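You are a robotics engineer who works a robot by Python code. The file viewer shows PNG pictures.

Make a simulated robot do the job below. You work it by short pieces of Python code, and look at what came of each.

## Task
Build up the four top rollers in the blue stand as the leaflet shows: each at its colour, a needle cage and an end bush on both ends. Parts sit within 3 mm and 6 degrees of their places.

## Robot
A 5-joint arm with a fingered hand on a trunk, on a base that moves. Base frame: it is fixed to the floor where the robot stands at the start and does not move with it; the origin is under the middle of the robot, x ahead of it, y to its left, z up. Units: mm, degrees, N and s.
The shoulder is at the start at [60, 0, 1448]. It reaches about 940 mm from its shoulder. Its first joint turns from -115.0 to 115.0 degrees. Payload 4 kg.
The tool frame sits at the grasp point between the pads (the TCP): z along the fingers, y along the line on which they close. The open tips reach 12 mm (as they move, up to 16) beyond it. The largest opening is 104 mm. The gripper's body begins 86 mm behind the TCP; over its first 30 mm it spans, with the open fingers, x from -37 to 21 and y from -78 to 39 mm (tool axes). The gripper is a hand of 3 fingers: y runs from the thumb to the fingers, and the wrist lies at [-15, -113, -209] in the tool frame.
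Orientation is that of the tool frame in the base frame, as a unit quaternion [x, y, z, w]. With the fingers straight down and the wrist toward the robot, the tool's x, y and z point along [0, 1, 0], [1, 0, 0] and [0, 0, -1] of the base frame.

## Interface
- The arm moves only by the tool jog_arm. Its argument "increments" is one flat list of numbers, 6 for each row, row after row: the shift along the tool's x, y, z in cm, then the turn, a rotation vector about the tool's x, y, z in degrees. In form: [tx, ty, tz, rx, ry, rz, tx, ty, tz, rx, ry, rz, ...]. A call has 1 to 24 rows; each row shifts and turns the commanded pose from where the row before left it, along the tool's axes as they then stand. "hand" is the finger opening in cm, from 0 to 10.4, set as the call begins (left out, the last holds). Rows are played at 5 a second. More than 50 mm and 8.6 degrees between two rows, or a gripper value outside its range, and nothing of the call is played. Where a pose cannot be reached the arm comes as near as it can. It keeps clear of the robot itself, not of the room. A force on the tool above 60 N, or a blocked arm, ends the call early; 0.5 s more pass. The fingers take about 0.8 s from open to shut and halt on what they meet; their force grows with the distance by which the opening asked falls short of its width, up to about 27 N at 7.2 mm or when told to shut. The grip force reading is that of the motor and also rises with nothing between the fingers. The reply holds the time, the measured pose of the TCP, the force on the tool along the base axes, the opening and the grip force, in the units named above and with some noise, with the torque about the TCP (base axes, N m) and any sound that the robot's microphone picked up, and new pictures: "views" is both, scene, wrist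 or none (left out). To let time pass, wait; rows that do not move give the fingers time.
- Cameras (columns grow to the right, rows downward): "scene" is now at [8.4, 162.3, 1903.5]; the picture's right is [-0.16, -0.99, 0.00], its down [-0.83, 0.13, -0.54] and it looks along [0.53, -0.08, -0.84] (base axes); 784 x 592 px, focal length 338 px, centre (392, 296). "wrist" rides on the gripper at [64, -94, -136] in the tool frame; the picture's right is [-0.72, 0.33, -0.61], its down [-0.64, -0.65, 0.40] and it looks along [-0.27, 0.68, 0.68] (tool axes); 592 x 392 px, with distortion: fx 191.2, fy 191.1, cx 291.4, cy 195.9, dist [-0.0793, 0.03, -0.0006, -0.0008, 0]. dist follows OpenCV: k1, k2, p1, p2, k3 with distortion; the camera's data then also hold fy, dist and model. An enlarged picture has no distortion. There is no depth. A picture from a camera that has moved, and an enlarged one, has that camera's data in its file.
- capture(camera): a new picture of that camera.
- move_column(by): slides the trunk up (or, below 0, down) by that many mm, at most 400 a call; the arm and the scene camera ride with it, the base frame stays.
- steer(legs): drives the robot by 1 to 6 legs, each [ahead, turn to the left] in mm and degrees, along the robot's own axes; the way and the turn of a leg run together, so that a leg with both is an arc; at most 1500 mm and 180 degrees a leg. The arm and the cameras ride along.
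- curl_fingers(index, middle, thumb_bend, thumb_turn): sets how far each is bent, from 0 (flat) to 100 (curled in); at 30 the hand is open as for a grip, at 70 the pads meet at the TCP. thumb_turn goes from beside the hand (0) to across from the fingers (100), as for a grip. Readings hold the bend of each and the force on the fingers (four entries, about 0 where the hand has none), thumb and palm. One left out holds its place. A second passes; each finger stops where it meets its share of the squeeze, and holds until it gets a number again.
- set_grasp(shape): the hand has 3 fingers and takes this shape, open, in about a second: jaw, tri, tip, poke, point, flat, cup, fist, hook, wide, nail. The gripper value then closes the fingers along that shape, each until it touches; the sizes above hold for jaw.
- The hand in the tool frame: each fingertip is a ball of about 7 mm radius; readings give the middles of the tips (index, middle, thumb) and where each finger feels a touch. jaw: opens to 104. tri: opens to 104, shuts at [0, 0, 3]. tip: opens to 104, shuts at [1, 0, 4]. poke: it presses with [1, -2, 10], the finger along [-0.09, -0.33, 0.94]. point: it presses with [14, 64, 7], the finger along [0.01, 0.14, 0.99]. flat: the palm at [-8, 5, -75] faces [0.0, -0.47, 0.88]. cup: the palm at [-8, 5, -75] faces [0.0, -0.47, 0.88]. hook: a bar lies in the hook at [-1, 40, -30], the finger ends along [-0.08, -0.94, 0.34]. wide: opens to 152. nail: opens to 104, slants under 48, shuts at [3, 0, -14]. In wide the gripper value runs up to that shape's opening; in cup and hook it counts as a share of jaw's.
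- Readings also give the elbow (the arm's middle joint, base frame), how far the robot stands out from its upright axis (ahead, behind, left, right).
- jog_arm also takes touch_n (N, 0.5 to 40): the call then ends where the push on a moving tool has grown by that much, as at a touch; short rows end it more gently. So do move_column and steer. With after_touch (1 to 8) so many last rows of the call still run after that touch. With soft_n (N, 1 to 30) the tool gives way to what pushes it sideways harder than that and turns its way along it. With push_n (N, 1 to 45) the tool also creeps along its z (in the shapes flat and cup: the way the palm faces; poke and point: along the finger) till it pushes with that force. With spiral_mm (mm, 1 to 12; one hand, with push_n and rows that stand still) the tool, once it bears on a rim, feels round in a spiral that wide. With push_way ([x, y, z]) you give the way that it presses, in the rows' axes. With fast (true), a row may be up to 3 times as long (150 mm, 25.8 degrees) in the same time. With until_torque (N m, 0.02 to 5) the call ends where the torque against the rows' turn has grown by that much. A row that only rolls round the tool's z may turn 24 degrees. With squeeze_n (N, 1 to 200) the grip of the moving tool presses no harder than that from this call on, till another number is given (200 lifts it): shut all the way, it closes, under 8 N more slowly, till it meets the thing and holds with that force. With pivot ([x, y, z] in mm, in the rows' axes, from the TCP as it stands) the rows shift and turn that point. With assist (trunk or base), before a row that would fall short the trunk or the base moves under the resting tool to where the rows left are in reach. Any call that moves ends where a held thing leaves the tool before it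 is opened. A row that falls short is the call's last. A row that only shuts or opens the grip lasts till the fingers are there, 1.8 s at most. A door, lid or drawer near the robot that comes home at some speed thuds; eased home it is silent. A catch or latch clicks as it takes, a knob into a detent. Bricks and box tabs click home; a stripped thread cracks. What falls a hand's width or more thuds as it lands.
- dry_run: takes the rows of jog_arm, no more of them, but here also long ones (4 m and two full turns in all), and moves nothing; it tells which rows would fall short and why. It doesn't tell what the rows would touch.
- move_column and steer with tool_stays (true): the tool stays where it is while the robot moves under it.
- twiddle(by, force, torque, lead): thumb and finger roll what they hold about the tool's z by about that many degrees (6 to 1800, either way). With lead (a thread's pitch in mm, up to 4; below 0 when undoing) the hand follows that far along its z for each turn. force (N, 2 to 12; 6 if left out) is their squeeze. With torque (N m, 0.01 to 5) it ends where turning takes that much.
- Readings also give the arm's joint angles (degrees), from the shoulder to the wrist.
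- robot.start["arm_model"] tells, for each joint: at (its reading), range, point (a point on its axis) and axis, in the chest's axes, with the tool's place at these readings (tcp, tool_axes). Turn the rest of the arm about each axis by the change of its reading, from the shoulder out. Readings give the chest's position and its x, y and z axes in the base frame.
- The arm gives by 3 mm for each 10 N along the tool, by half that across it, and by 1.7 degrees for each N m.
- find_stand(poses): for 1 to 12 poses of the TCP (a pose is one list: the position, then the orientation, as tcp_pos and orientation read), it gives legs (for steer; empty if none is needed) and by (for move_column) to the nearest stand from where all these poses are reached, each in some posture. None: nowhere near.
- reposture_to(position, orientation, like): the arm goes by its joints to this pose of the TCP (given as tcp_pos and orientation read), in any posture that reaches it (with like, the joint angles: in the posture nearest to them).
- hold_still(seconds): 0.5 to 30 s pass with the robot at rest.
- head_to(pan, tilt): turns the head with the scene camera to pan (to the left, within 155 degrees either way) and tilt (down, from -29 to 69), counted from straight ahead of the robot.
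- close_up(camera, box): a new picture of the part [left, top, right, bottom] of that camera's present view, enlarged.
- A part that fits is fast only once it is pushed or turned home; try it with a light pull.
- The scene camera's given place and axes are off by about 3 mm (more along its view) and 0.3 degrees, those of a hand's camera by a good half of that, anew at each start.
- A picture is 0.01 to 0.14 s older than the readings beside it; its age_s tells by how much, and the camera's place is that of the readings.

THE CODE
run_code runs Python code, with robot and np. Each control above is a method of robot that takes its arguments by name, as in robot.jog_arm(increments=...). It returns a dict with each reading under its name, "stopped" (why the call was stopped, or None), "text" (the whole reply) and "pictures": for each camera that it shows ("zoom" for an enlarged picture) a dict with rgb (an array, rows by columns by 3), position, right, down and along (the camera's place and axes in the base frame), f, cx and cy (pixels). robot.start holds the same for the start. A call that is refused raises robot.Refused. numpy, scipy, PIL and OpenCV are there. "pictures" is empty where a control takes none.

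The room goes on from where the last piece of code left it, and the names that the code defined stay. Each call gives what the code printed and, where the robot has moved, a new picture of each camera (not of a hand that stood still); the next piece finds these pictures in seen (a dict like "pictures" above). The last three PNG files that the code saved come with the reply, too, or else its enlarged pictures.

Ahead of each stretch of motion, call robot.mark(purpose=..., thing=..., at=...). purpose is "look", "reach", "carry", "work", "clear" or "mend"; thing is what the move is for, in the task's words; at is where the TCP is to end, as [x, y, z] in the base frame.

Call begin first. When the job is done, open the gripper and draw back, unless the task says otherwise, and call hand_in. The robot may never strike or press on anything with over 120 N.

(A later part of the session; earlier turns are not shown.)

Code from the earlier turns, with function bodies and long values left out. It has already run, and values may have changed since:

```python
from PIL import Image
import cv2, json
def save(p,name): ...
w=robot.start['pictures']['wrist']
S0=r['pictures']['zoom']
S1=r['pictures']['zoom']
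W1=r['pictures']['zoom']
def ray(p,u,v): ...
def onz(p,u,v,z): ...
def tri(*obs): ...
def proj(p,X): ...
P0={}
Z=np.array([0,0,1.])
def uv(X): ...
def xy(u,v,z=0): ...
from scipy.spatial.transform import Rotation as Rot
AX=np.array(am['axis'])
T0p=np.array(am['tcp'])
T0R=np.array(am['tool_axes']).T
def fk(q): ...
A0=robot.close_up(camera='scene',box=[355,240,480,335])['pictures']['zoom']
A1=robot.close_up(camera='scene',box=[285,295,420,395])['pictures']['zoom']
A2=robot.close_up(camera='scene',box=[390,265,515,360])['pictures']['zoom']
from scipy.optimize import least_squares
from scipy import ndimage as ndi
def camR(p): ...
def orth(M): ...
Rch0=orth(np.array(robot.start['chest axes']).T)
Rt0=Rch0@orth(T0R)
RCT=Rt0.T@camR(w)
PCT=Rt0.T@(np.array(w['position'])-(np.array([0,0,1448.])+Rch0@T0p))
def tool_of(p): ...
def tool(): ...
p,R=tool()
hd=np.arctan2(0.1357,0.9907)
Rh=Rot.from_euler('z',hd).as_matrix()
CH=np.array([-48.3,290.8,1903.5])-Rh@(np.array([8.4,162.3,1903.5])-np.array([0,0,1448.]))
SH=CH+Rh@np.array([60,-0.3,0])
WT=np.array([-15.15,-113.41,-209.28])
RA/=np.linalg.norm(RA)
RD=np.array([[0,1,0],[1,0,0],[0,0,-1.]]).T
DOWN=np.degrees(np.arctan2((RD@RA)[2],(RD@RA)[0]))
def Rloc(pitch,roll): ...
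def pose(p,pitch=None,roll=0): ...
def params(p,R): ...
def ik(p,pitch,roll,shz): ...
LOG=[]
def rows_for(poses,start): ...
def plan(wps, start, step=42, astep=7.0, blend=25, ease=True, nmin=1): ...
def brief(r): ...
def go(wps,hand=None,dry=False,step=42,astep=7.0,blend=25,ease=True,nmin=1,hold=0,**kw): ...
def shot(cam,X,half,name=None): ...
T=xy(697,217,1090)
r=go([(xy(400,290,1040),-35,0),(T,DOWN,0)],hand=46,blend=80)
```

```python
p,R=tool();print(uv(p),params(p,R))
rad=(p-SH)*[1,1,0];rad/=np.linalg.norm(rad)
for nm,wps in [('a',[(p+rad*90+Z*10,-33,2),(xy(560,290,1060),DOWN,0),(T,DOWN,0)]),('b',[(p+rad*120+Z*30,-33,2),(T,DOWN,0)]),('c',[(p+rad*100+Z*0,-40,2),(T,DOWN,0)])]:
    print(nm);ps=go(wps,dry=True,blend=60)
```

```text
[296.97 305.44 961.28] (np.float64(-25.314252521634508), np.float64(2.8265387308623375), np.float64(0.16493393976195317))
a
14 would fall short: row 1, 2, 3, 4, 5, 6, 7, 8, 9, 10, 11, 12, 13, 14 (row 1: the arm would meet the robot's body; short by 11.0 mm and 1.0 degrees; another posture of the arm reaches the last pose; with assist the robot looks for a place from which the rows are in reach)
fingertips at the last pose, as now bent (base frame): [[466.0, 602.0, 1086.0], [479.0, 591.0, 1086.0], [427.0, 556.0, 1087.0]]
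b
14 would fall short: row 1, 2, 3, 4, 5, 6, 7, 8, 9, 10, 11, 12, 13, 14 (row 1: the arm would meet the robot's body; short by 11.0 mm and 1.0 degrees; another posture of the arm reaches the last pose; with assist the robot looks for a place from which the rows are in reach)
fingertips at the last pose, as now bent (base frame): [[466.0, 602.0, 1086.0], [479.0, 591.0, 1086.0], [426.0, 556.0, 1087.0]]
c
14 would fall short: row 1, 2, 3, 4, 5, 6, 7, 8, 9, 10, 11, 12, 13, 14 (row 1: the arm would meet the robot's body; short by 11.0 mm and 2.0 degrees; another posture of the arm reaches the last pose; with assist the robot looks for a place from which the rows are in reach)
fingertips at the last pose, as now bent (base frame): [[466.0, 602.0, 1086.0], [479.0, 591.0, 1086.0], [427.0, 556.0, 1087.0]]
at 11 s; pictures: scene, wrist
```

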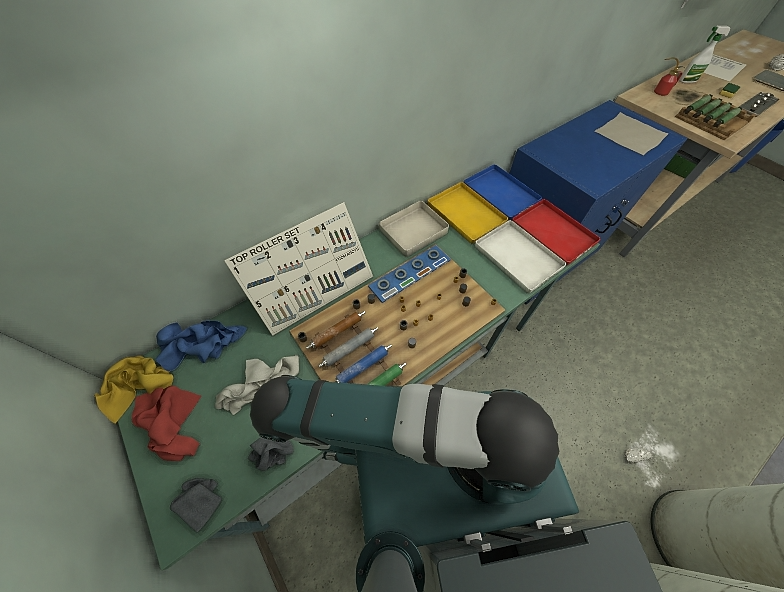

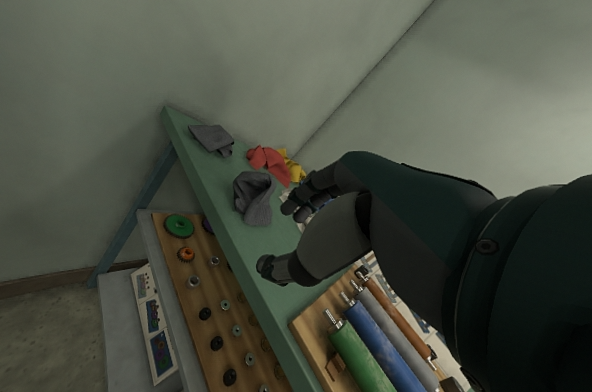

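```python
pi0,ro0,_=params(p,R);lat=np.cross(Z,rad)
for nm,d,dp in [('out',rad*40,0),('down',-Z*20,0),('right',-lat*30,0),('left',lat*30,0),('out+down',rad*40-Z*15,0),('out+right',rad*40-lat*30,0),('out pitch up',rad*40+Z*20,5),('up',Z*10,0),('pitch',rad*0,-3)]:
    inc=rows_for([(p+d,pose(p+d,pi0+dp,ro0))],(p,R))
    print(nm,robot.dry_run(increments=inc)['text'].split('\n')[0])
```

```text
out every row is in reach
down every row is in reach
right would fall short: row 1 (row 1: the arm would meet the robot's body; short by 29.0 mm and 6.0 degrees; no clear posture reaches the last pose from here; with assist the robot looks for a place from which the rows are in reach)
left every row is in reach
out+down every row is in reach
out+right would fall short: row 1 (row 1: the arm would meet the robot's body; short by 46.0 mm and 4.0 degrees; no clear posture reaches the last pose from here; with assist the robot looks for a place from which the rows are in reach)
out pitch up every row is in reach
up would fall short: row 1 (row 1: the arm would meet the robot's body; short by 10.0 mm and 0.0 degrees; no clear posture reaches the last pose from here; with assist the robot looks for a place from which the rows are in reach)
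pitch would fall short: row 1 (row 1: the arm would meet the robot's body; short by 0.0 mm and 3.0 degrees; no clear posture reaches the last pose from here; with assist the robot looks for a place from which the rows are in reach)
at 11 s; pictures: scene, wrist
```

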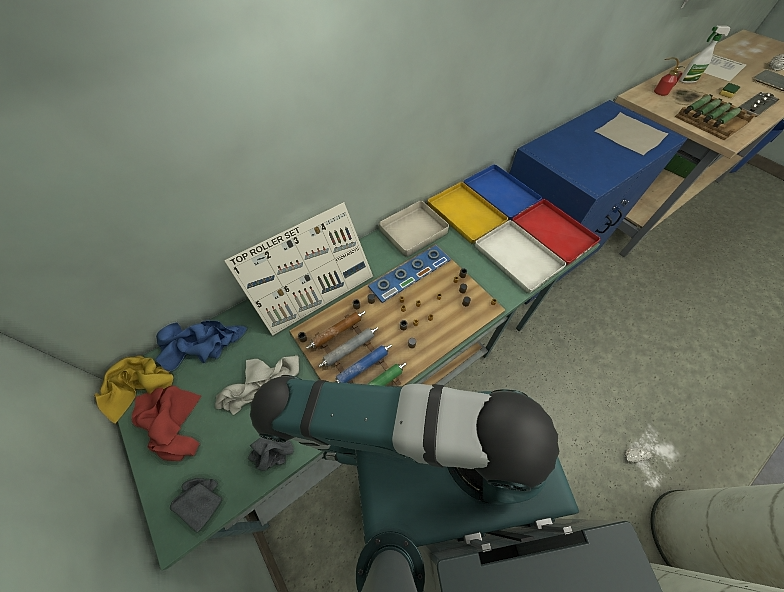

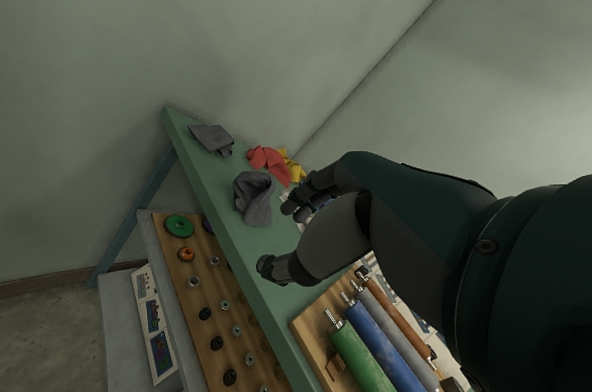

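```python
def reach_ok(wps,**kw):
    st=tool();ps=plan(wps,st,**kw);t=robot.dry_run(increments=rows_for(ps,st))['text'].split('\n')[0]
    if 'every row' not in t: print(len(ps),t)
    return 'every row' in t
wps=[(p+rad*170+Z*15,pi0,ro0),(T,DOWN,0)]
if reach_ok(wps,blend=70):
    robot.mark(purpose='reach',thing='end bush (mouth up) for the grey seat',at=list(xy(697,217,960)))
    r=go(wps,hand=46,blend=70);print(r['joint angles'])
    B0=shot('wrist',xy(697,217,880),60,'b0.png')
```

```text
stop: None | uvz [ 696.92  216.74 1088.79] pitch -52.91 roll 0.27 | F [-0.3, 0.3, -0.2] w 46.0 ff 0.0 chest z 1447.2
   > joints allow a turn about the tool's z of: [0.0, 0.0]
[-36.9, 57.6, 0.0, 96.1, 0.0, -10.8, 0.2]
at 14 s; pictures: scene, wrist, b0.png
```

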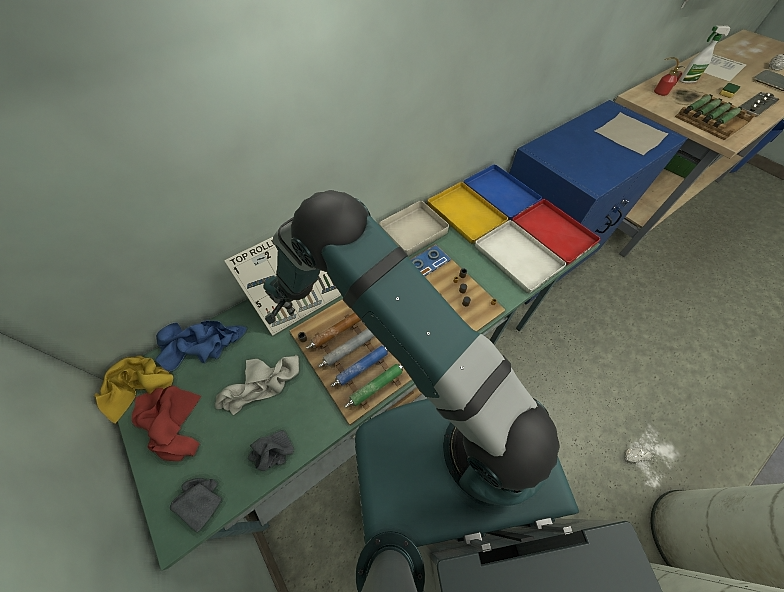

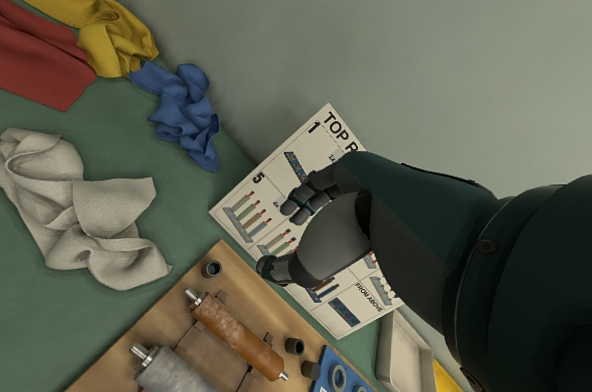

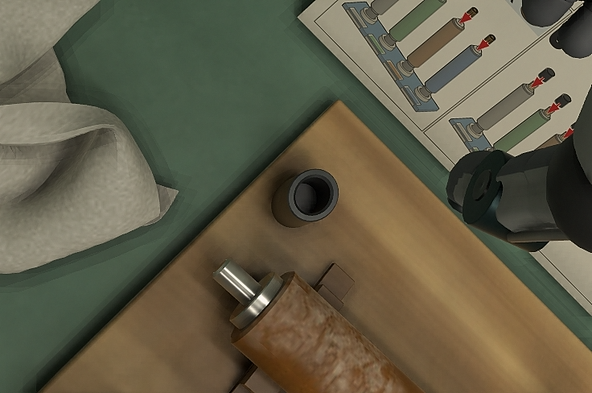

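```python
B1=shot('wrist',xy(697,-20,880),42,None)
B2=shot('wrist',xy(700,217,880),33,None)
B3=shot('wrist',xy(709,-123,880),33,None)
CAL={'s':np.zeros(6),'w':np.zeros(6)}
def kind(p): return 'w' if p['rgb'].shape[1]<700 else 's'
def cal(p,C=None):
    d=(C or CAL)[kind(p)];R=camR(p);R2=R@Rot.from_rotvec(np.radians(d[3:])).as_matrix()
    q=dict(p);q['position']=np.array(p['position'])+R@d[:3];q['right'],q['down'],q['along']=R2.T;return q
def basis(a):
    a=a/np.linalg.norm(a);e=np.cross(a,[0.3,0.9,0.1] if abs(a[2])>0.5 else [0,0,1.]);e/=np.linalg.norm(e);return a,e,np.cross(a,e)
def prim_pts(pr,c,a,cam):
    # pr: ('c',h,r,t0,t1,n) circle at height h, angles from the side that faces the camera; ('l',h0,h1,r,side,n) outline
    a=a/np.linalg.norm(a);v=cam-c;v=v-(v@a)*a;D=np.linalg.norm(v);e1=v/D;e2=np.cross(a,e1)
    if pr[0]=='c':
        _,h,r_,t0,t1,n=pr;t=np.radians(np.linspace(t0,t1,n))[:,None]
        return c+h*a+r_*(np.cos(t)*e1+np.sin(t)*e2),-np.sin(t)*e1+np.cos(t)*e2
    _,h0,h1,r_,sd,n=pr;t=sd*np.arccos(min(1,r_/D));h=np.linspace(h0,h1,n)[:,None]
    return c+h*a+r_*(np.cos(t)*e1+np.sin(t)*e2),np.tile(a,(n,1))
def model_px(q,prs,c,a):
    P,Tn=zip(*[prim_pts(pr,c,a,q['position']) for pr in prs]);P=np.vstack(P);Tn=np.vstack(Tn)
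    x=proj(q,P);t=proj(q,P+0.1*Tn)-x;t/=np.linalg.norm(t,axis=1)[:,None]+1e-12
    return x,np.c_[-t[:,1],t[:,0]]
def edges(p,x,n,rng,thr=0.02):
    if 'lg' not in p: p['lg']=ndi.gaussian_filter(np.log(p['rgb'].astype(float)+20),(0.8,0.8,0)); p['lin']=ndi.gaussian_filter(p['rgb'].astype(float),(0.8,0.8,0))
    ss=np.arange(-rng-1,rng+1.01,0.25);tn=np.c_[n[:,1],-n[:,0]];pro=0
    for o in (-1.5,0,1.5):
        pts=x[:,None]+ss[None,:,None]*n[:,None]+o*tn[:,None]-PIXOFF
        pro=pro+np.stack([ndi.map_coordinates(p['lin'][...,k],[pts[...,1],pts[...,0]],order=1,mode='nearest') for k in range(3)],-1)/3
    g=np.linalg.norm(pro[:,4:]-pro[:,:-4],axis=2)/(pro.mean((1,2))[:,None]+20);sm=ss[2:-2]
    i=np.argmax(g*np.exp(-0.5*(sm/(1.5*rng))**2),1);k=np.arange(len(x));ok=(i>0)&(i<len(sm)-1)&(g[k,i]>thr)
    i=np.clip(i,1,len(sm)-2);y0,y1,y2=g[k,i-1],g[k,i],g[k,i+1];dd=np.clip(0.5*(y0-y2)/np.minimum(y0-2*y1+y2,-1e-9),-1,1)
    h,w_=p['rgb'].shape[:2];ok&=(x[:,0]>4)&(x[:,0]<w_-4)&(x[:,1]>4)&(x[:,1]<h-4)
    return x+(sm[i]+dd*0.25)[:,None]*n,ok
PIXOFF=0.5
def fit(views,mk,x0,rngs=(10,6,3,2),prior=None,verbose=False):
    # mk(x) -> (prims,c,a); views: list of pictures
    x=np.array(x0,float);qs=[cal(p) for p in views]
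    for rng in rngs:
        E=[]
        for p,q in zip(views,qs):
            px,n=model_px(q,*mk(x,p) if mk.__code__.co_argcount==2 else mk(x));e,ok=edges(p,px,n,rng);E.append((e,n,ok))
        def f(y):
            out=[((model_px(q,*mk(y,p) if mk.__code__.co_argcount==2 else mk(y))[0]-e)*n).sum(1)[ok] for p,q,(e,n,ok) in zip(views,qs,E)]
            if prior is not None: out.append(prior(y))
            return np.concatenate(out)
        s_=least_squares(f,x,loss='cauchy',f_scale=max(0.5,rng/4),x_scale=1.0);x=s_.x
    return x,float(np.median(np.abs(s_.fun))),E
def overlay(p,models,name=None,crop=None,scale=2):
    q=cal(p);im=np.clip((p['rgb']/255.)**0.7*255,0,255).astype(np.uint8)
    im=cv2.resize(im,None,fx=scale,fy=scale,interpolation=cv2.INTER_CUBIC);allx=[]
    for m in models:
        x,_=model_px(q,*m);allx.append(x)
        for u_,v_ in x*scale-0.5: cv2.circle(im,(int(round(u_*16)),int(round(v_*16))),16,(255,0,0),-1,cv2.LINE_AA,4)
    if crop:
        c=np.vstack(allx).mean(0)*scale;x0=int(np.clip(c[0]-crop,0,im.shape[1]-2*crop));y0=int(np.clip(c[1]-crop,0,im.shape[0]-2*crop));im=im[y0:y0+2*crop,x0:x0+2*crop]
    if name: Image.fromarray(im).save(name)
    return im
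def tube(ro,ri,H,bottom=True,top=True):
    prs=[('c',0,ro,0,352,45) if top else ('c',0,ro,100,260,20),('l',-2,-H+2,ro,1,8),('l',-2,-H+2,ro,-1,8)]
    if ri: prs.append(('c',0,ri,0,350,36))
    if bottom: prs.append(('c',-H,ro,-70,70,14))
    return prs
print(*[(uv(X),e) for X,e in [tri((B0,313,195),(A1,96,238))]])
X=onz(B2,*proj(B2,onz(B0,313,195,889)),889)
x,e,_=fit([B2],lambda x:(tube(x[2],x[3],x[4]),np.r_[x[:2],889],Z),[X[0],X[1],13,9,27]);print(uv(np.r_[x[:2],889]),x[2:],e)
i1=overlay(B2,[(tube(*x[2:]),np.r_[x[:2],889],Z)],crop=250,scale=3)
X=onz(A1,96,238,889)
x,e,_=fit([A1],lambda x:(tube(x[2],x[3],x[4]),np.r_[x[:2],889],Z),[X[0],X[1],13,9,27],rngs=(4,3,2));print(uv(np.r_[x[:2],889]),x[2:],e)
i2=overlay(A1,[(tube(*x[2:]),np.r_[x[:2],889],Z)],crop=250,scale=6)
Image.fromarray(np.hstack([i1,i2])).save('o.png');save(B1,'b1.png');save(B3,'b3.png')
```

```text
(array([688.52, 216.52, 908.99]), [1.27, 1.27])
[695.78 211.92 889.  ] [12.77 10.19 31.35] 0.49527972404018406
[697.69 217.95 889.  ] [12.85  9.41 27.94] 0.19645049836660305
at 14 s; pictures: o.png, b1.png, b3.png
```

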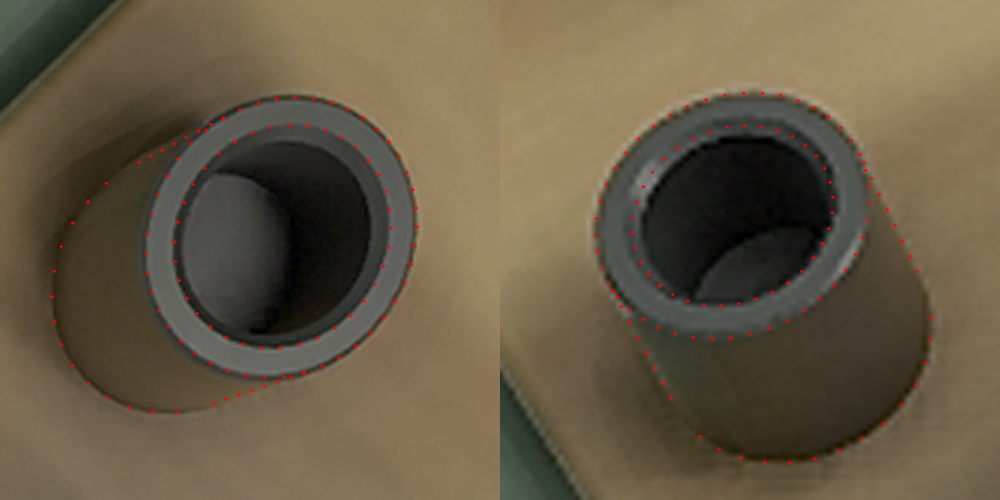

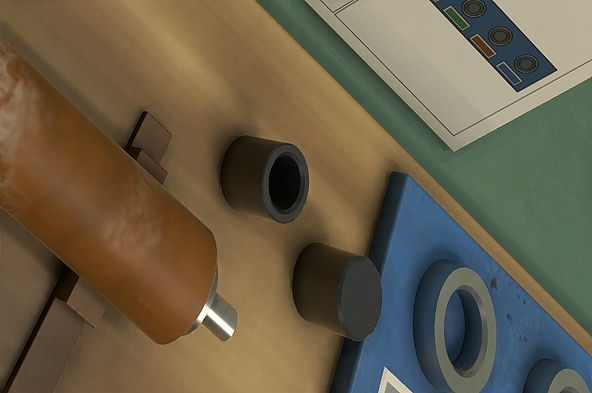

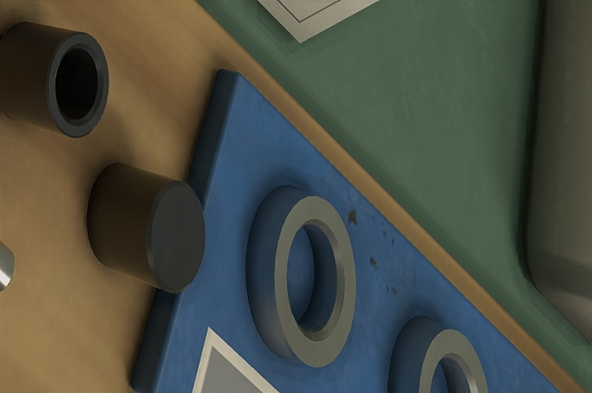

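```python
r=robot.move_column(by=-130);brief(r)
C0=shot('wrist',xy(697,215,885),33,'c0.png')
Cs=shot('scene',xy(697,215,930),50,'cs.png')
Cw=shot('wrist',xy(697,215,940),60,'cw.png')
print(r['fingertips'])
```

```text
stop: None | uvz [697.61 216.2  958.6 ] pitch -52.77 roll 0.15 | F [0.3, 0.7, -0.8] w 46.0 ff 0.0 chest z 1316.5
[[5.6, 29.4, 4.2], [-11.0, 30.2, 4.5], [0.9, -30.4, 2.8]]
at 16 s; pictures: scene, wrist, c0.png, cs.png, cw.png
```

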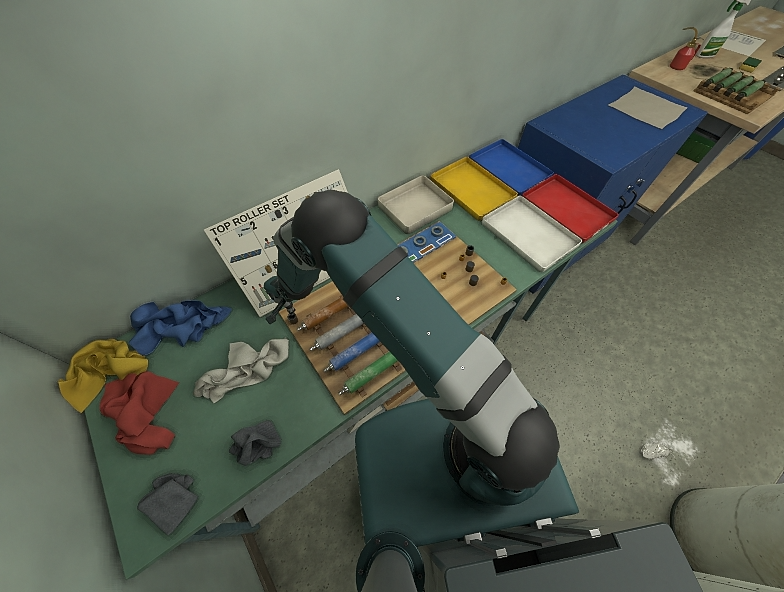

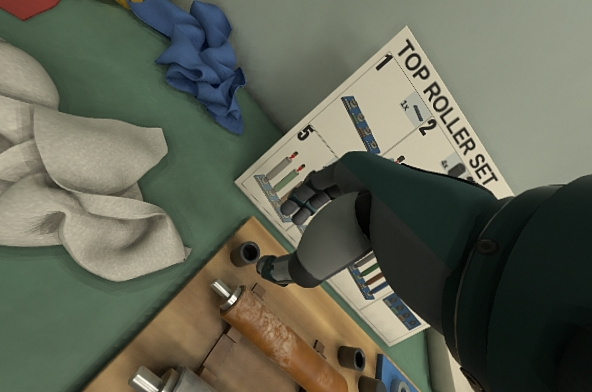

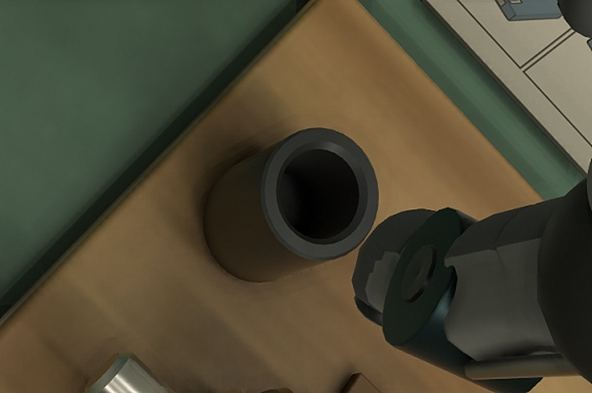

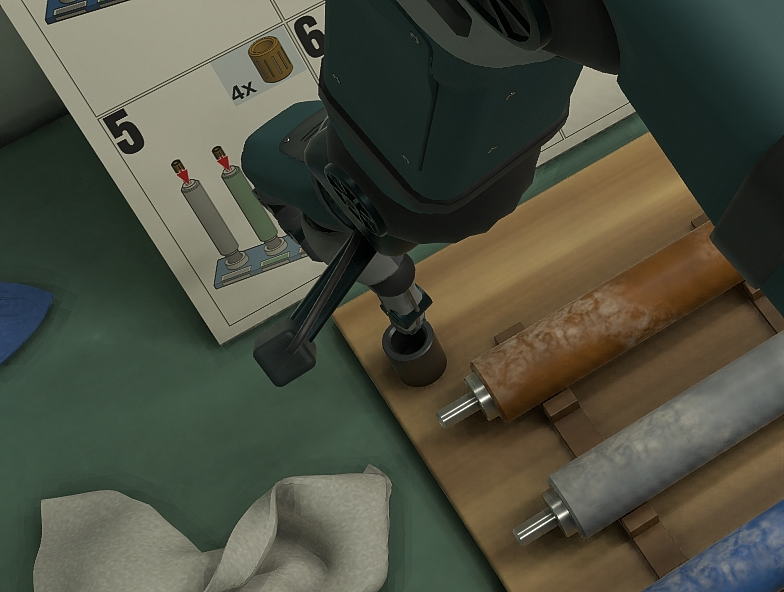

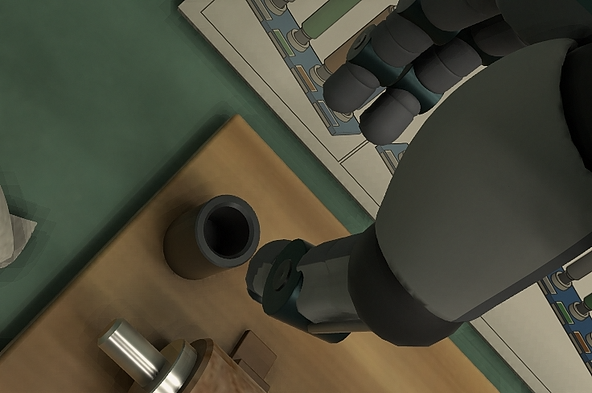

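```python
C1v=shot('wrist',xy(692,-25,885),36,'c1.png')
Cs2=shot('scene',xy(560,-350,885),48,'cs2.png')
Cw2=shot('wrist',xy(610,215,885),60,'cw2.png')
for nm,p in [('A0',A0),('A1',A1),('A2',A2),('Cs',Cs),('Cs2',Cs2)]: print(nm,p['position'],p['f'])
print(tri((B2,*proj(B2,xy(695.78,211.92,889))),(C0,322,192)))
```

```text
A0 [ -48.3  290.8 1903.5] 2109.4
A1 [ -48.3  290.8 1903.5] 1965.8
A2 [ -48.3  290.8 1903.5] 2109.4
Cs [ -48.7  290.6 1773.1] 2003.9
Cs2 [ -48.7  290.6 1773.1] 2073.3
(array([446.31, 572.94, 894.76]), [0.55, 0.55])
at 16 s; pictures: c1.png, cs2.png, cw2.png
```

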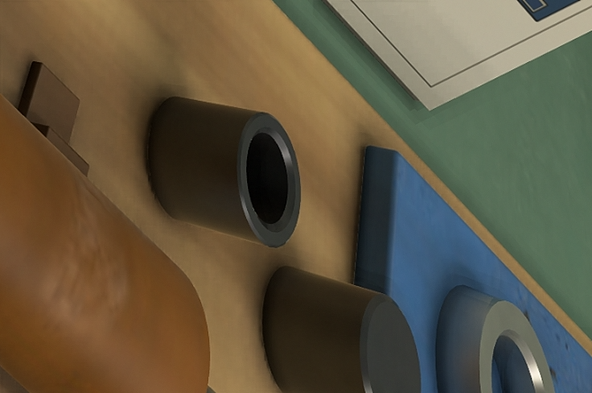

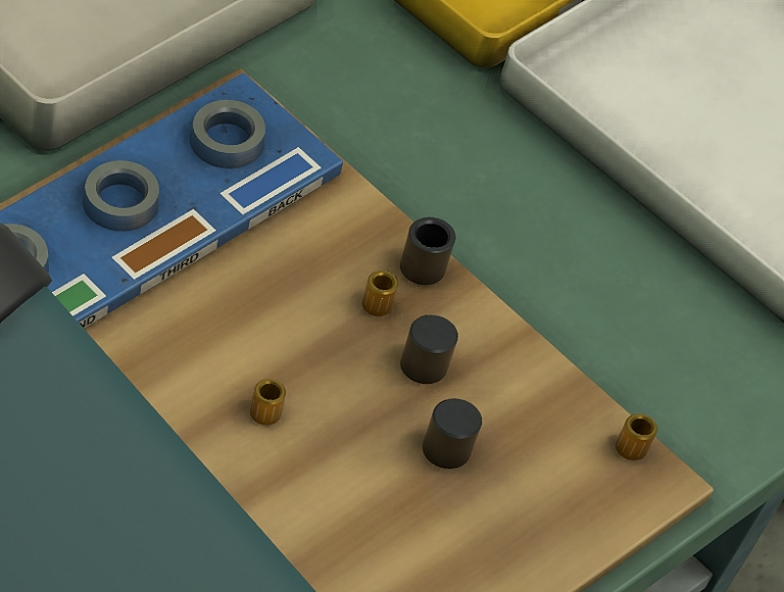

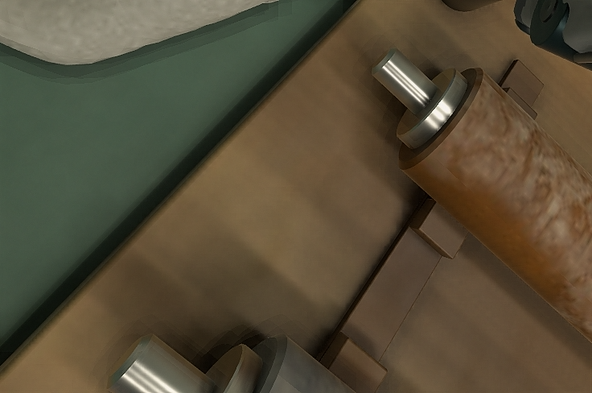

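```python
OBS=[('O4',B2,*proj(B2,xy(695.78,211.92,889))),('O4',C0,322,192),('O4',A1,96,238),('O4',S1,129,300),
('O3',B1,286,183),('O3',B3,77,83),('O3',C1v,269,179),('O3',A1,412,48),('O3',S0,53,372),
('C4',B1,360,298),('C4',B3,176,236),('C4',A0,101,354),('C4',S0,118,338),
('ring1',B1,465,330),('ring1',B3,315,281),('ring1',A0,179,277),('ring1',S0,171,273),('ring1',W1,273,57),
('ring2',A0,287,210),('ring2',S0,245,217),('ring2',W1,365,158),
('ring3',A0,391,147),('ring3',S0,316,163),('ring3',W1,467,273),('ring3',Cs2,121,189),
('ring4',A0,490,87),('ring4',S0,383,113),('ring4',Cs2,228,127),
('O1',A0,304,518),('O1',S0,268,440),('O1',W1,260,144),('C1',A2,140,473),('C1',S0,310,516),('C1',W1,243,205),
('O2',A2,460,36),('O2',S0,515,176),('O2',Cs2,432,234),('C3',A2,460,132),('C3',S0,519,244),('C3',Cs2,434,333),('C2',A2,481,214),('C2',S0,536,300),('C2',Cs2,457,417),
('k1',A0,293,362),('k1',S0,256,326),('k2',A0,303,418),('k2',S0,265,366),('k3',A0,396,387),('k3',S0,329,335),('k3',W1,384,277),('k4',A0,381,507),('k4',S0,322,423),('k4',W1,316,253),
('k5',A0,474,475),('k5',S0,386,392),('k6',A0,527,344),('k6',S0,418,294),('k6',Cs2,270,390),('k7',A2,415,82),('k7',S0,486,210),('k7',Cs2,382,282),('k8',A2,651,221),('k8',S0,653,289),('k8',Cs2,641,426)]
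names=sorted({o[0] for o in OBS})
cls=lambda n:'r' if n[0]=='r' else ('k' if n[0]=='k' else 'b')
def unpack(x):
    C={'s':x[:6],'w':x[6:12]};zz=dict(zip('bkr',x[12:15]))
    return C,{n:np.r_[x[15+2*i:17+2*i],zz[cls(n)]] for i,n in enumerate(names)}
def fba(x):
    C,PP=unpack(x);out=[]
    for n,p,u_,v_ in OBS:
        q=cal(p,C);d=np.linalg.norm(PP[n]-q['position']);sg=np.hypot(1.0,0.25*q['f']/d)
        out+=list((proj(q,PP[n])-[u_,v_])/sg)
    return np.r_[out,x[:3]/[2.5,2.5,4],x[3:6]/0.25,x[6:9]/1.5,x[9:12]/0.15]
x0=np.r_[np.zeros(12),893,885,885,np.concatenate([P0[n][:2] for n in names])]
s_=least_squares(fba,x0,loss='soft_l1');C,PP=unpack(s_.x)
cov=np.linalg.inv(s_.jac.T@s_.jac);print(C,s_.x[12:15]);print('sd',np.sqrt(np.diag(cov))[:17])
res=s_.fun[:2*len(OBS)].reshape(-1,2);print('rms',res.std());print([(o[0],kind(o[1]),rr) for o,rr in zip(OBS,res) if np.abs(rr).max()>1.5])
for n in names: print(n,uv(PP[n]))
```

```text
{'s': array([ 1.28,  0.6 , -4.95,  0.08,  0.14,  0.23]), 'w': array([-0.61,  0.37,  1.33,  0.5 ,  0.04,  0.14])} [890.43 882.17 884.49]
sd [2.16 2.04 1.71 0.11 0.11 0.08 1.54 1.22 1.28 0.13 0.1  0.11 1.32 1.5  1.45 1.3  1.5 ]
rms 0.5200930388341168
[]
C1 [462.84 -67.58 890.43]
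C2 [ 474.12 -322.76  890.43]
C3 [ 522.16 -351.74  890.43]
C4 [684.89 -55.86 890.43]
O1 [532.37 -84.75 890.43]
O2 [ 573.42 -399.28  890.43]
O3 [697.12  -0.64 890.43]
O4 [698.04 214.33 890.43]
k1 [ 619.57 -144.27  882.17]
k2 [ 586.52 -126.03  882.17]
k3 [ 571.41 -181.31  882.17]
k4 [ 516.16 -125.92  882.17]
k5 [ 501.14 -179.81  882.17]
k6 [ 549.27 -260.21  882.17]
k7 [ 568.6  -359.53  882.17]
k8 [ 415.73 -402.52  882.17]
ring1 [ 705.51 -125.4   884.49]
ring2 [ 706.35 -205.41  884.49]
ring3 [ 706.16 -285.46  884.49]
ring4 [ 706.15 -365.08  884.49]
at 16 s; pictures: none, as the robot has not moved
```

```python
CAL.update(C)
DIM={'b':[13,10,30],'k':[8.5,6,20],'r':[20.5,15,11]}
def prims(c,d):
    ro,ri,H=d
    if c=='r': return [('c',0,ro-0.3,0,352,45),('c',0,ri,0,350,36),('l',-2,-H+2,ro,1,3),('l',-2,-H+2,ro,-1,3),('c',-H,ro,-70,70,12)]
    return [('c',-0.4,ro,100,260,22),('l',-2,-H+3,ro,1,10),('l',-2,-H+3,ro,-1,10),('c',-H+0.4,ro,-70,70,16)]
VIEWS=[(o[0],o[1]) for o in OBS]+[('O4',B0),('O4',Cw),('O4',Cs),('O1',A2),('O1',A1),('C1',A1),('k1',A2),('k2',A2),('k3',A2),('k4',A2),('k5',A2),('k6',A2),('O2',A0),('C2',A0),('C3',A0),('k7',A0),('O3',S1),('C4',S1)]
def unpack2(x):
    C,PP=unpack(x[:-9]);return C,PP,dict(zip('bkr',x[-9:].reshape(3,3)))
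def joint(x,views,rngs=(3,2,2)):
    for rng in rngs:
        C,PP,D=unpack2(x);E=[]
        for n,p in views:
            q=cal(p,C);px,nn=model_px(q,prims(cls(n),D[cls(n)]),PP[n],Z);sc=q['f']/np.linalg.norm(PP[n]-q['position'])
            e,ok=edges(p,px,nn,max(rng,rng*sc*0.4));E.append((e,nn,ok,np.hypot(0.5,0.15*sc)))
        def f(y):
            C,PP,D=unpack2(y);out=[];qs={}
            for (n,p),(e,nn,ok,sg) in zip(views,E):
                if id(p) not in qs: qs[id(p)]=cal(p,C)
                r_=((model_px(qs[id(p)],prims(cls(n),D[cls(n)]),PP[n],Z)[0]-e)*nn).sum(1)[ok]/sg
                out.append(np.sign(r_)*np.sqrt(np.log1p(r_**2))*0.4)
            return np.r_[np.concatenate(out),y[:3]/[2.5,2.5,4],y[3:6]/0.25,y[6:9]/1.5,y[9:12]/0.17]
        s_=least_squares(f,x,max_nfev=6,x_scale='jac',diff_step=None);x=s_.x
    return x,s_
import time;t0=time.time()
XJ,sj=joint(np.r_[s_.x,DIM['b'],DIM['k'],DIM['r']],VIEWS)
C,PP,DIM=unpack2(XJ);print(time.time()-t0,C,XJ[12:15],DIM);CAL.update(C)
print('sd',np.sqrt(np.diag(np.linalg.inv(sj.jac.T@sj.jac)))[:17])
for n in names: print(n,uv(PP[n]))
ims=[]
for n,p,sc in [('O4',C0,1),('O4',B2,2),('O3',C1v,1),('O3',B3,2),('ring1',B3,1),('O1',W1,2),('k4',W1,3),('ring1',A0,3),('k3',A0,5),('O2',Cs2,3),('ring4',Cs2,3),('O4',Cs,3)]:
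    ims.append(overlay(p,[(prims(cls(n),DIM[cls(n)]),PP[n],Z)],crop=140,scale=sc))
Image.fromarray(np.vstack([np.hstack(ims[i:i+4]) for i in (0,4,8)])).save('o.png')
```

```text
107.02154541015625 {'s': array([ 5.18,  0.45, -2.67,  0.07,  0.09,  0.3 ]), 'w': array([-0.8 ,  2.5 ,  1.72,  0.29,  0.09,  0.01])} [891.34 881.75 885.84] {'b': array([      12.78, 11064475.07,       29.4 ]), 'k': array([      8.4 , 9367552.46,      20.15]), 'r': array([21.17, 14.81, 13.1 ])}
Traceback (most recent call last):
  File "code19", line 29, in <module>
    print('sd',np.sqrt(np.diag(np.linalg.inv(sj.jac.T@sj.jac)))[:17])
                               ~~~~~~~~~~~~~^^^^^^^^^^^^^^^^^
numpy.linalg.LinAlgError: Singular matrix
at 16 s; pictures: none, as the robot has not moved
```

```python
import os; print(os.cpu_count())
def joint(x,views,rngs=(3,2,2),its=4):
    x=x.copy();ni={n:i for i,n in enumerate(names)};N=len(x)
    ps=np.r_[2.5,2.5,4,.25,.25,.25,1.5,1.5,1.5,.17,.17,.17]
    for rng in rngs:
        C,PP,D=unpack2(x);E=[]
        for n,p in views:
            q=cal(p,C);px,nn=model_px(q,prims(cls(n),D[cls(n)]),PP[n],Z);sc=q['f']/np.linalg.norm(PP[n]-q['position'])
            e,ok=edges(p,px,nn,max(rng,rng*sc*0.4));E.append((e,nn,ok,np.hypot(0.5,0.15*sc)))
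        for it in range(its):
            H=np.eye(N)*1e-4;g=np.zeros(N);H[:12,:12]+=np.diag(1/ps**2);g[:12]+=x[:12]/ps**2;rs=[]
            for (n,p),(e,nn,ok,sg) in zip(views,E):
                ci='bkr'.index(cls(n));k0=0 if kind(p)=='s' else 6
                idx=list(range(k0,k0+6))+[15+2*ni[n],16+2*ni[n],12+ci]+[N-9+3*ci+j for j in range(3)]
                def f(y): return ((model_px(cal(p,{kind(p):y[:6]}),prims(cls(n),y[9:]),y[6:9],Z)[0]-e)*nn).sum(1)[ok]/sg
                y=x[idx];r0=f(y);J=np.array([(f(y+np.eye(12)[j]*1e-3)-r0)/1e-3 for j in range(12)]).T
                wt=0.16/(1+r0**2);H[np.ix_(idx,idx)]+=J.T@(J*wt[:,None]);g[idx]+=J.T@(wt*r0);rs.append(np.median(np.abs(r0)) if len(r0) else 0)
            x-=np.linalg.solve(H,g)
    return x,np.sqrt(np.diag(np.linalg.inv(H))),rs
t0=time.time();XJ[-8]=10;XJ[-5]=6
XJ,sd,rs=joint(XJ,VIEWS)
C,PP,DIM=unpack2(XJ);print(time.time()-t0,C,XJ[12:15],DIM);CAL.update(C)
print('sd',sd[:17]);print([(v[0],kind(v[1]),round(r_,2)) for v,r_ in zip(VIEWS,rs) if r_>0.7])
for n in names: print(n,uv(PP[n]))
ims=[]
for n,p,sc in [('O4',C0,1),('O4',B2,2),('O3',C1v,1),('O3',B3,2),('ring1',B3,1),('O1',W1,2),('k4',W1,3),('ring1',A0,3),('k3',A0,5),('O2',Cs2,3),('ring4',Cs2,3),('O4',Cs,3)]:
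    ims.append(overlay(p,[(prims(cls(n),DIM[cls(n)]),PP[n],Z)],crop=140,scale=sc))
Image.fromarray(np.vstack([np.hstack(ims[i:i+4]) for i in (0,4,8)])).save('o.png')
```

```text
2
15.11173963546753 {'s': array([ 5.  ,  0.3 , -3.03,  0.07,  0.09,  0.29]), 'w': array([-0.65,  2.09,  1.98,  0.24,  0.06, -0.03])} [891.72 882.09 886.21] {'b': array([12.78, 10.  , 29.37]), 'k': array([ 8.4 ,  6.  , 20.15]), 'r': array([21.17, 14.81, 13.08])}
sd [0.71 0.99 0.66 0.03 0.03 0.03 1.06 0.56 0.36 0.04 0.05 0.03 0.7  0.74 0.68 0.66 0.72]
[('O4', 'w', np.float64(1.72)), ('O4', 'w', np.float64(0.8)), ('O3', 'w', np.float64(2.55)), ('ring1', 'w', np.float64(1.04)), ('ring2', 'w', np.float64(0.72)), ('O1', 'w', np.float64(0.89)), ('C1', 'w', np.float64(0.8)), ('k4', 's', np.float64(1.79)), ('O4', 'w', np.float64(1.61))]
C1 [460.33 -68.43 891.72]
C2 [ 471.76 -323.93  891.72]
C3 [ 519.74 -352.85  891.72]
C4 [683.04 -57.99 891.72]
O1 [529.76 -86.23 891.72]
O2 [ 570.73 -400.24  891.72]
O3 [695.05  -2.74 891.72]
O4 [695.81 212.41 891.72]
k1 [ 618.02 -146.6   882.09]
k2 [ 584.86 -127.79  882.09]
k3 [ 569.56 -183.16  882.09]
k4 [ 514.2  -127.78  882.09]
k5 [ 499.72 -182.01  882.09]
k6 [ 547.69 -262.29  882.09]
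k7 [ 566.75 -361.6   882.09]
k8 [ 413.8  -404.21  882.09]
ring1 [ 703.69 -127.21  886.21]
ring2 [ 703.55 -207.05  886.21]
ring3 [ 703.36 -286.79  886.21]
ring4 [ 703.2  -366.54  886.21]
at 16 s; pictures: o.png
```

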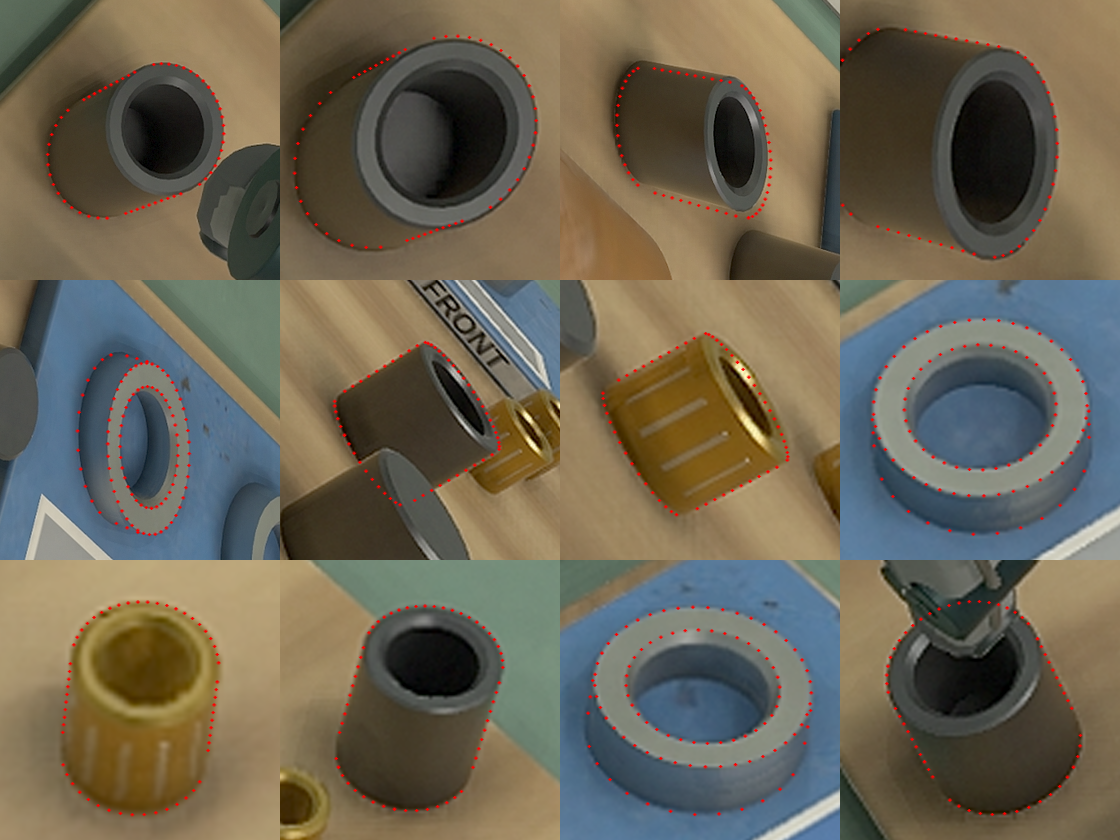

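```python
for nm,p in [('B0',B0),('B2',B2),('B3',B3),('C0',C0),('Cw',Cw),('C1v',C1v)]: print(nm,p['position'],np.array(p['along'])*100,p['f'],p['cx'],p['cy'],p['age_s'])
C0b=shot('wrist',xy(697,215,885),33)
print(C0b['position'],C0b['f'],C0b['cx'],C0b['cy'])
g=lambda p:cv2.cvtColor(p['rgb'],cv2.COLOR_RGB2GRAY).astype(np.float32)
print(cv2.phaseCorrelate(g(C0)[:,:340],g(C0b)[:,:340]))
def one(p,n,d=None,x0=None):
    c=cls(n);d=DIM[c] if d is None else d
    x,e,_=fit([p],lambda x:(prims(c,d),x,Z),PP[n] if x0 is None else x0,rngs=(8,4,2,2));return uv(x),round(e,2)
for n,nm,p in [('O4','B2',B2),('O4','B0',B0),('O4','C0',C0),('O4','C0b',C0b),('O4','Cw',Cw),('O3','B1',B1),('O3','B3',B3),('O3','C1v',C1v)]: print(n,nm,*one(p,n))
```

```text
B0 [ 335.1  556.1 1225.1] [ 67.56  29.1  -67.74] 588.9 556.8 -34.2 0.042
B2 [ 335.1  556.1 1225.1] [ 67.56  29.1  -67.74] 1061.1 753.1 -201.3 0.042
B3 [ 335.1  556.1 1225.1] [ 67.56  29.1  -67.74] 1070.6 30.6 -802.0 0.042
C0 [ 335.8  555.6 1094.7] [ 67.62  29.35 -67.58] 1088.6 557.0 -132.2 0.039
Cw [ 335.8  555.6 1094.7] [ 67.62  29.35 -67.58] 601.3 358.6 51.0 0.039
C1v [ 335.8  555.6 1094.7] [ 67.62  29.35 -67.58] 977.0 -99.2 -704.0 0.039
[ 335.8  555.6 1094.7] 1088.6 557.0 -132.2
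((-0.006921049146711766, -0.00391399939206849), 0.995483773973253)
O4 B2 [694.78 212.34 894.21] 0.2
O4 B0 [694.45 212.28 894.95] 0.17
O4 C0 [695.74 212.63 892.1 ] 0.22
O4 C0b [695.74 212.63 892.1 ] 0.23
O4 Cw [695.79 212.58 891.98] 0.12
O3 B1 [695.    -2.94 891.81] 0.18
O3 B3 [695.1   -3.01 891.65] 0.14
O3 C1v [696.13  -2.14 891.06] 0.24
at 16 s; pictures: 084_zoom.png
```

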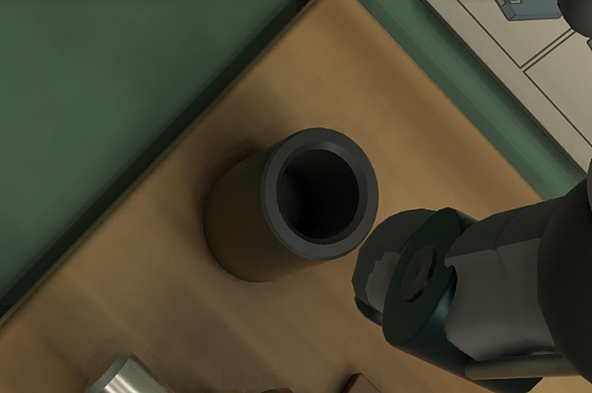

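```python
def assoc(n,p,X=None):
    c=cls(n);d=DIM[c];q=cal(p);X=PP[n] if X is None else X;sc=q['f']/np.linalg.norm(X-q['position'])
    x,e,E=fit([p],lambda x:(prims(c,[d[0],d[1]+x[4],d[2]+x[3]]),x[:3],Z),np.r_[X,0,0],rngs=(max(3,2*sc),max(2,sc),2,2),prior=lambda y:np.r_[(y[:3]-X)/15,y[3:]])
    e_,nn,ok=E[0];px,_=model_px(q,prims(c,[d[0],d[1]+x[4],d[2]+x[3]]),x[:3],Z)
    ok=ok&(np.abs(((px-e_)*nn).sum(1))<1.2)
    return e_,nn,ok,np.hypot(0.5,0.15*sc)
def joint2(x,views,E,its=8):
    x=x.copy();ni={n:i for i,n in enumerate(names)};N=len(x)
    ps=np.r_[2.5,2.5,4,.25,.25,.25,1.5,1.5,1.5,.17,.17,.17]
    for it in range(its):
        H=np.eye(N)*1e-4;g=np.zeros(N);H[:12,:12]+=np.diag(1/ps**2);g[:12]+=x[:12]/ps**2;rs=[]
        for (n,p),(e,nn,ok,sg) in zip(views,E):
            ci='bkr'.index(cls(n));k0=0 if kind(p)=='s' else 6
            idx=list(range(k0,k0+6))+[15+2*ni[n],16+2*ni[n],12+ci]+[N-9+3*ci+j for j in range(3)]
            def f(y): return ((model_px(cal(p,{kind(p):y[:6]}),prims(cls(n),y[9:]),y[6:9],Z)[0]-e)*nn).sum(1)[ok]/sg
            y=x[idx];r0=f(y);J=np.array([(f(y+np.eye(12)[j]*1e-3)-r0)/1e-3 for j in range(12)]).T
            wt=0.12/np.sqrt(1+(r0/2)**2);H[np.ix_(idx,idx)]+=J.T@(J*wt[:,None]);g[idx]+=J.T@(wt*r0);rs.append(np.sqrt(np.mean(r0**2)) if len(r0) else 0)
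        x-=np.linalg.solve(H,g)
    return x,np.sqrt(np.diag(np.linalg.inv(H))),rs
EE=[assoc(n,p) for n,p in VIEWS]
def solve():
    global XJ,PP,DIM
    XJ,sd,rs=joint2(XJ,VIEWS,EE);C,PP,DIM=unpack2(XJ);CAL.update(C);print(C,XJ[12:15],DIM)
    print('sd',sd[:17]);print([(i,v[0],kind(v[1]),round(float(r_),2)) for i,(v,r_) in enumerate(zip(VIEWS,rs)) if r_>0.9])
solve()
for n in names: print(n,uv(PP[n]))
```

```text
{'s': array([ 6.04,  1.53, -0.53,  0.02,  0.1 ,  0.34]), 'w': array([-2.18,  5.04,  1.06,  0.47,  0.18,  0.17])} [889.04 878.64 883.59] {'b': array([12.8 , 10.  , 29.44]), 'k': array([ 8.3 ,  6.  , 18.74]), 'r': array([21.15, 14.79, 13.18])}
sd [0.75 1.03 0.66 0.04 0.04 0.03 1.07 0.53 0.36 0.04 0.04 0.03 0.7  0.73 0.68 0.67 0.74]
[(4, 'O3', 'w', 1.49), (5, 'O3', 'w', 1.65), (6, 'O3', 'w', 3.82), (17, 'ring1', 'w', 1.73), (20, 'ring2', 'w', 1.03), (23, 'ring3', 'w', 1.58), (30, 'O1', 'w', 1.3), (32, 'C1', 's', 1.69), (43, 'k1', 's', 1.25), (44, 'k1', 's', 2.27), (45, 'k2', 's', 1.0), (46, 'k2', 's', 2.13), (47, 'k3', 's', 1.26), (49, 'k3', 'w', 2.68), (50, 'k4', 's', 1.43), (51, 'k4', 's', 1.75), (52, 'k4', 'w', 0.9), (53, 'k5', 's', 1.23), (54, 'k5', 's', 1.86), (55, 'k6', 's', 2.19), (56, 'k6', 's', 2.27), (57, 'k6', 's', 1.7), (58, 'k7', 's', 1.78), (59, 'k7', 's', 2.05), (60, 'k7', 's', 2.44), (61, 'k8', 's', 1.04), (62, 'k8', 's', 2.58), (63, 'k8', 's', 1.08), (64, 'O4', 'w', 0.99), (70, 'k1', 's', 1.43), (71, 'k2', 's', 1.89), (72, 'k3', 's', 1.22), (73, 'k4', 's', 1.2), (74, 'k5', 's', 1.34), (75, 'k6', 's', 0.96), (79, 'k7', 's', 1.5)]
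C1 [458.99 -68.81 889.04]
C2 [ 470.24 -324.1   889.04]
C3 [ 518.15 -353.    889.04]
C4 [681.64 -58.5  889.04]
O1 [528.45 -86.65 889.04]
O2 [ 569.05 -400.36  889.04]
O3 [693.81  -3.19 889.04]
O4 [694.65 211.71 889.04]
k1 [ 616.35 -146.84  878.64]
k2 [ 582.74 -127.63  878.64]
k3 [ 568.14 -183.5   878.64]
k4 [ 512.03 -127.55  878.64]
k5 [ 497.58 -181.52  878.64]
k6 [ 545.69 -262.    878.64]
k7 [ 564.61 -360.96  878.64]
k8 [ 412.19 -404.13  878.64]
ring1 [ 702.14 -127.68  883.59]
ring2 [ 701.93 -207.39  883.59]
ring3 [ 701.62 -287.01  883.59]
ring4 [ 701.38 -366.72  883.59]
at 16 s; pictures: none, as the robot has not moved
```

```python
def tcp_for(X,off,pitch=None,roll=0):
    # TCP place such that the tool-frame point off lies at X
    p=np.array(X,float)
    for i in range(4): p=X-pose(p,pitch,roll)@np.asarray(off,float)
    return p
def grip(n=15,w=0):
    r=robot.jog_arm(increments=[0.]*6,hand=w/10,squeeze_n=n);LOG.append(r);brief(r);print('   tips',r['fingertips'],r['finger forces']);return r
G=tcp_for(xy(695.6,212.4,890),[-2,0,-3])
robot.mark(purpose='reach',thing='end bush (mouth up) for the grey seat',at=list(G))
r=go([(G,DOWN,0)],step=30)
D0=shot('wrist',xy(695.6,212.4,880),38,'d0.png')
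r=grip(15)
D1=shot('wrist',xy(695.6,212.4,880),38,'d1.png')
```

```text
stop: None | uvz [697.66 215.03 886.59] pitch -53.07 roll 0.08 | F [-0.7, 0.2, 0.3] w 46.0 ff 0.1 chest z 1316.5
   > joints allow a turn about the tool's z of: [0.0, 0.0]
stop: None | uvz [697.54 215.17 886.31] pitch -53.05 roll 0.10 | F [-0.4, -0.1, 0.0] w 19.3 ff 10.3 chest z 1316.5
   > mean force: [0.3, 0.11, 0.03]
   > touch: [[3.7, 10.9, 3.0], [-7.5, 10.2, 3.5], [0.0, -13.9, 2.7]]
   > joints allow a turn about the tool's z of: [0.0, 0.0]
   tips [[6.3, 15.0, 2.7], [-11.7, 13.4, 4.0], [-0.1, -17.8, 2.4]] [4.7, 3.6, 0.0, 0.0, 8.8, 0.0]
at 19 s; pictures: scene, wrist, d0.png, d1.png
```

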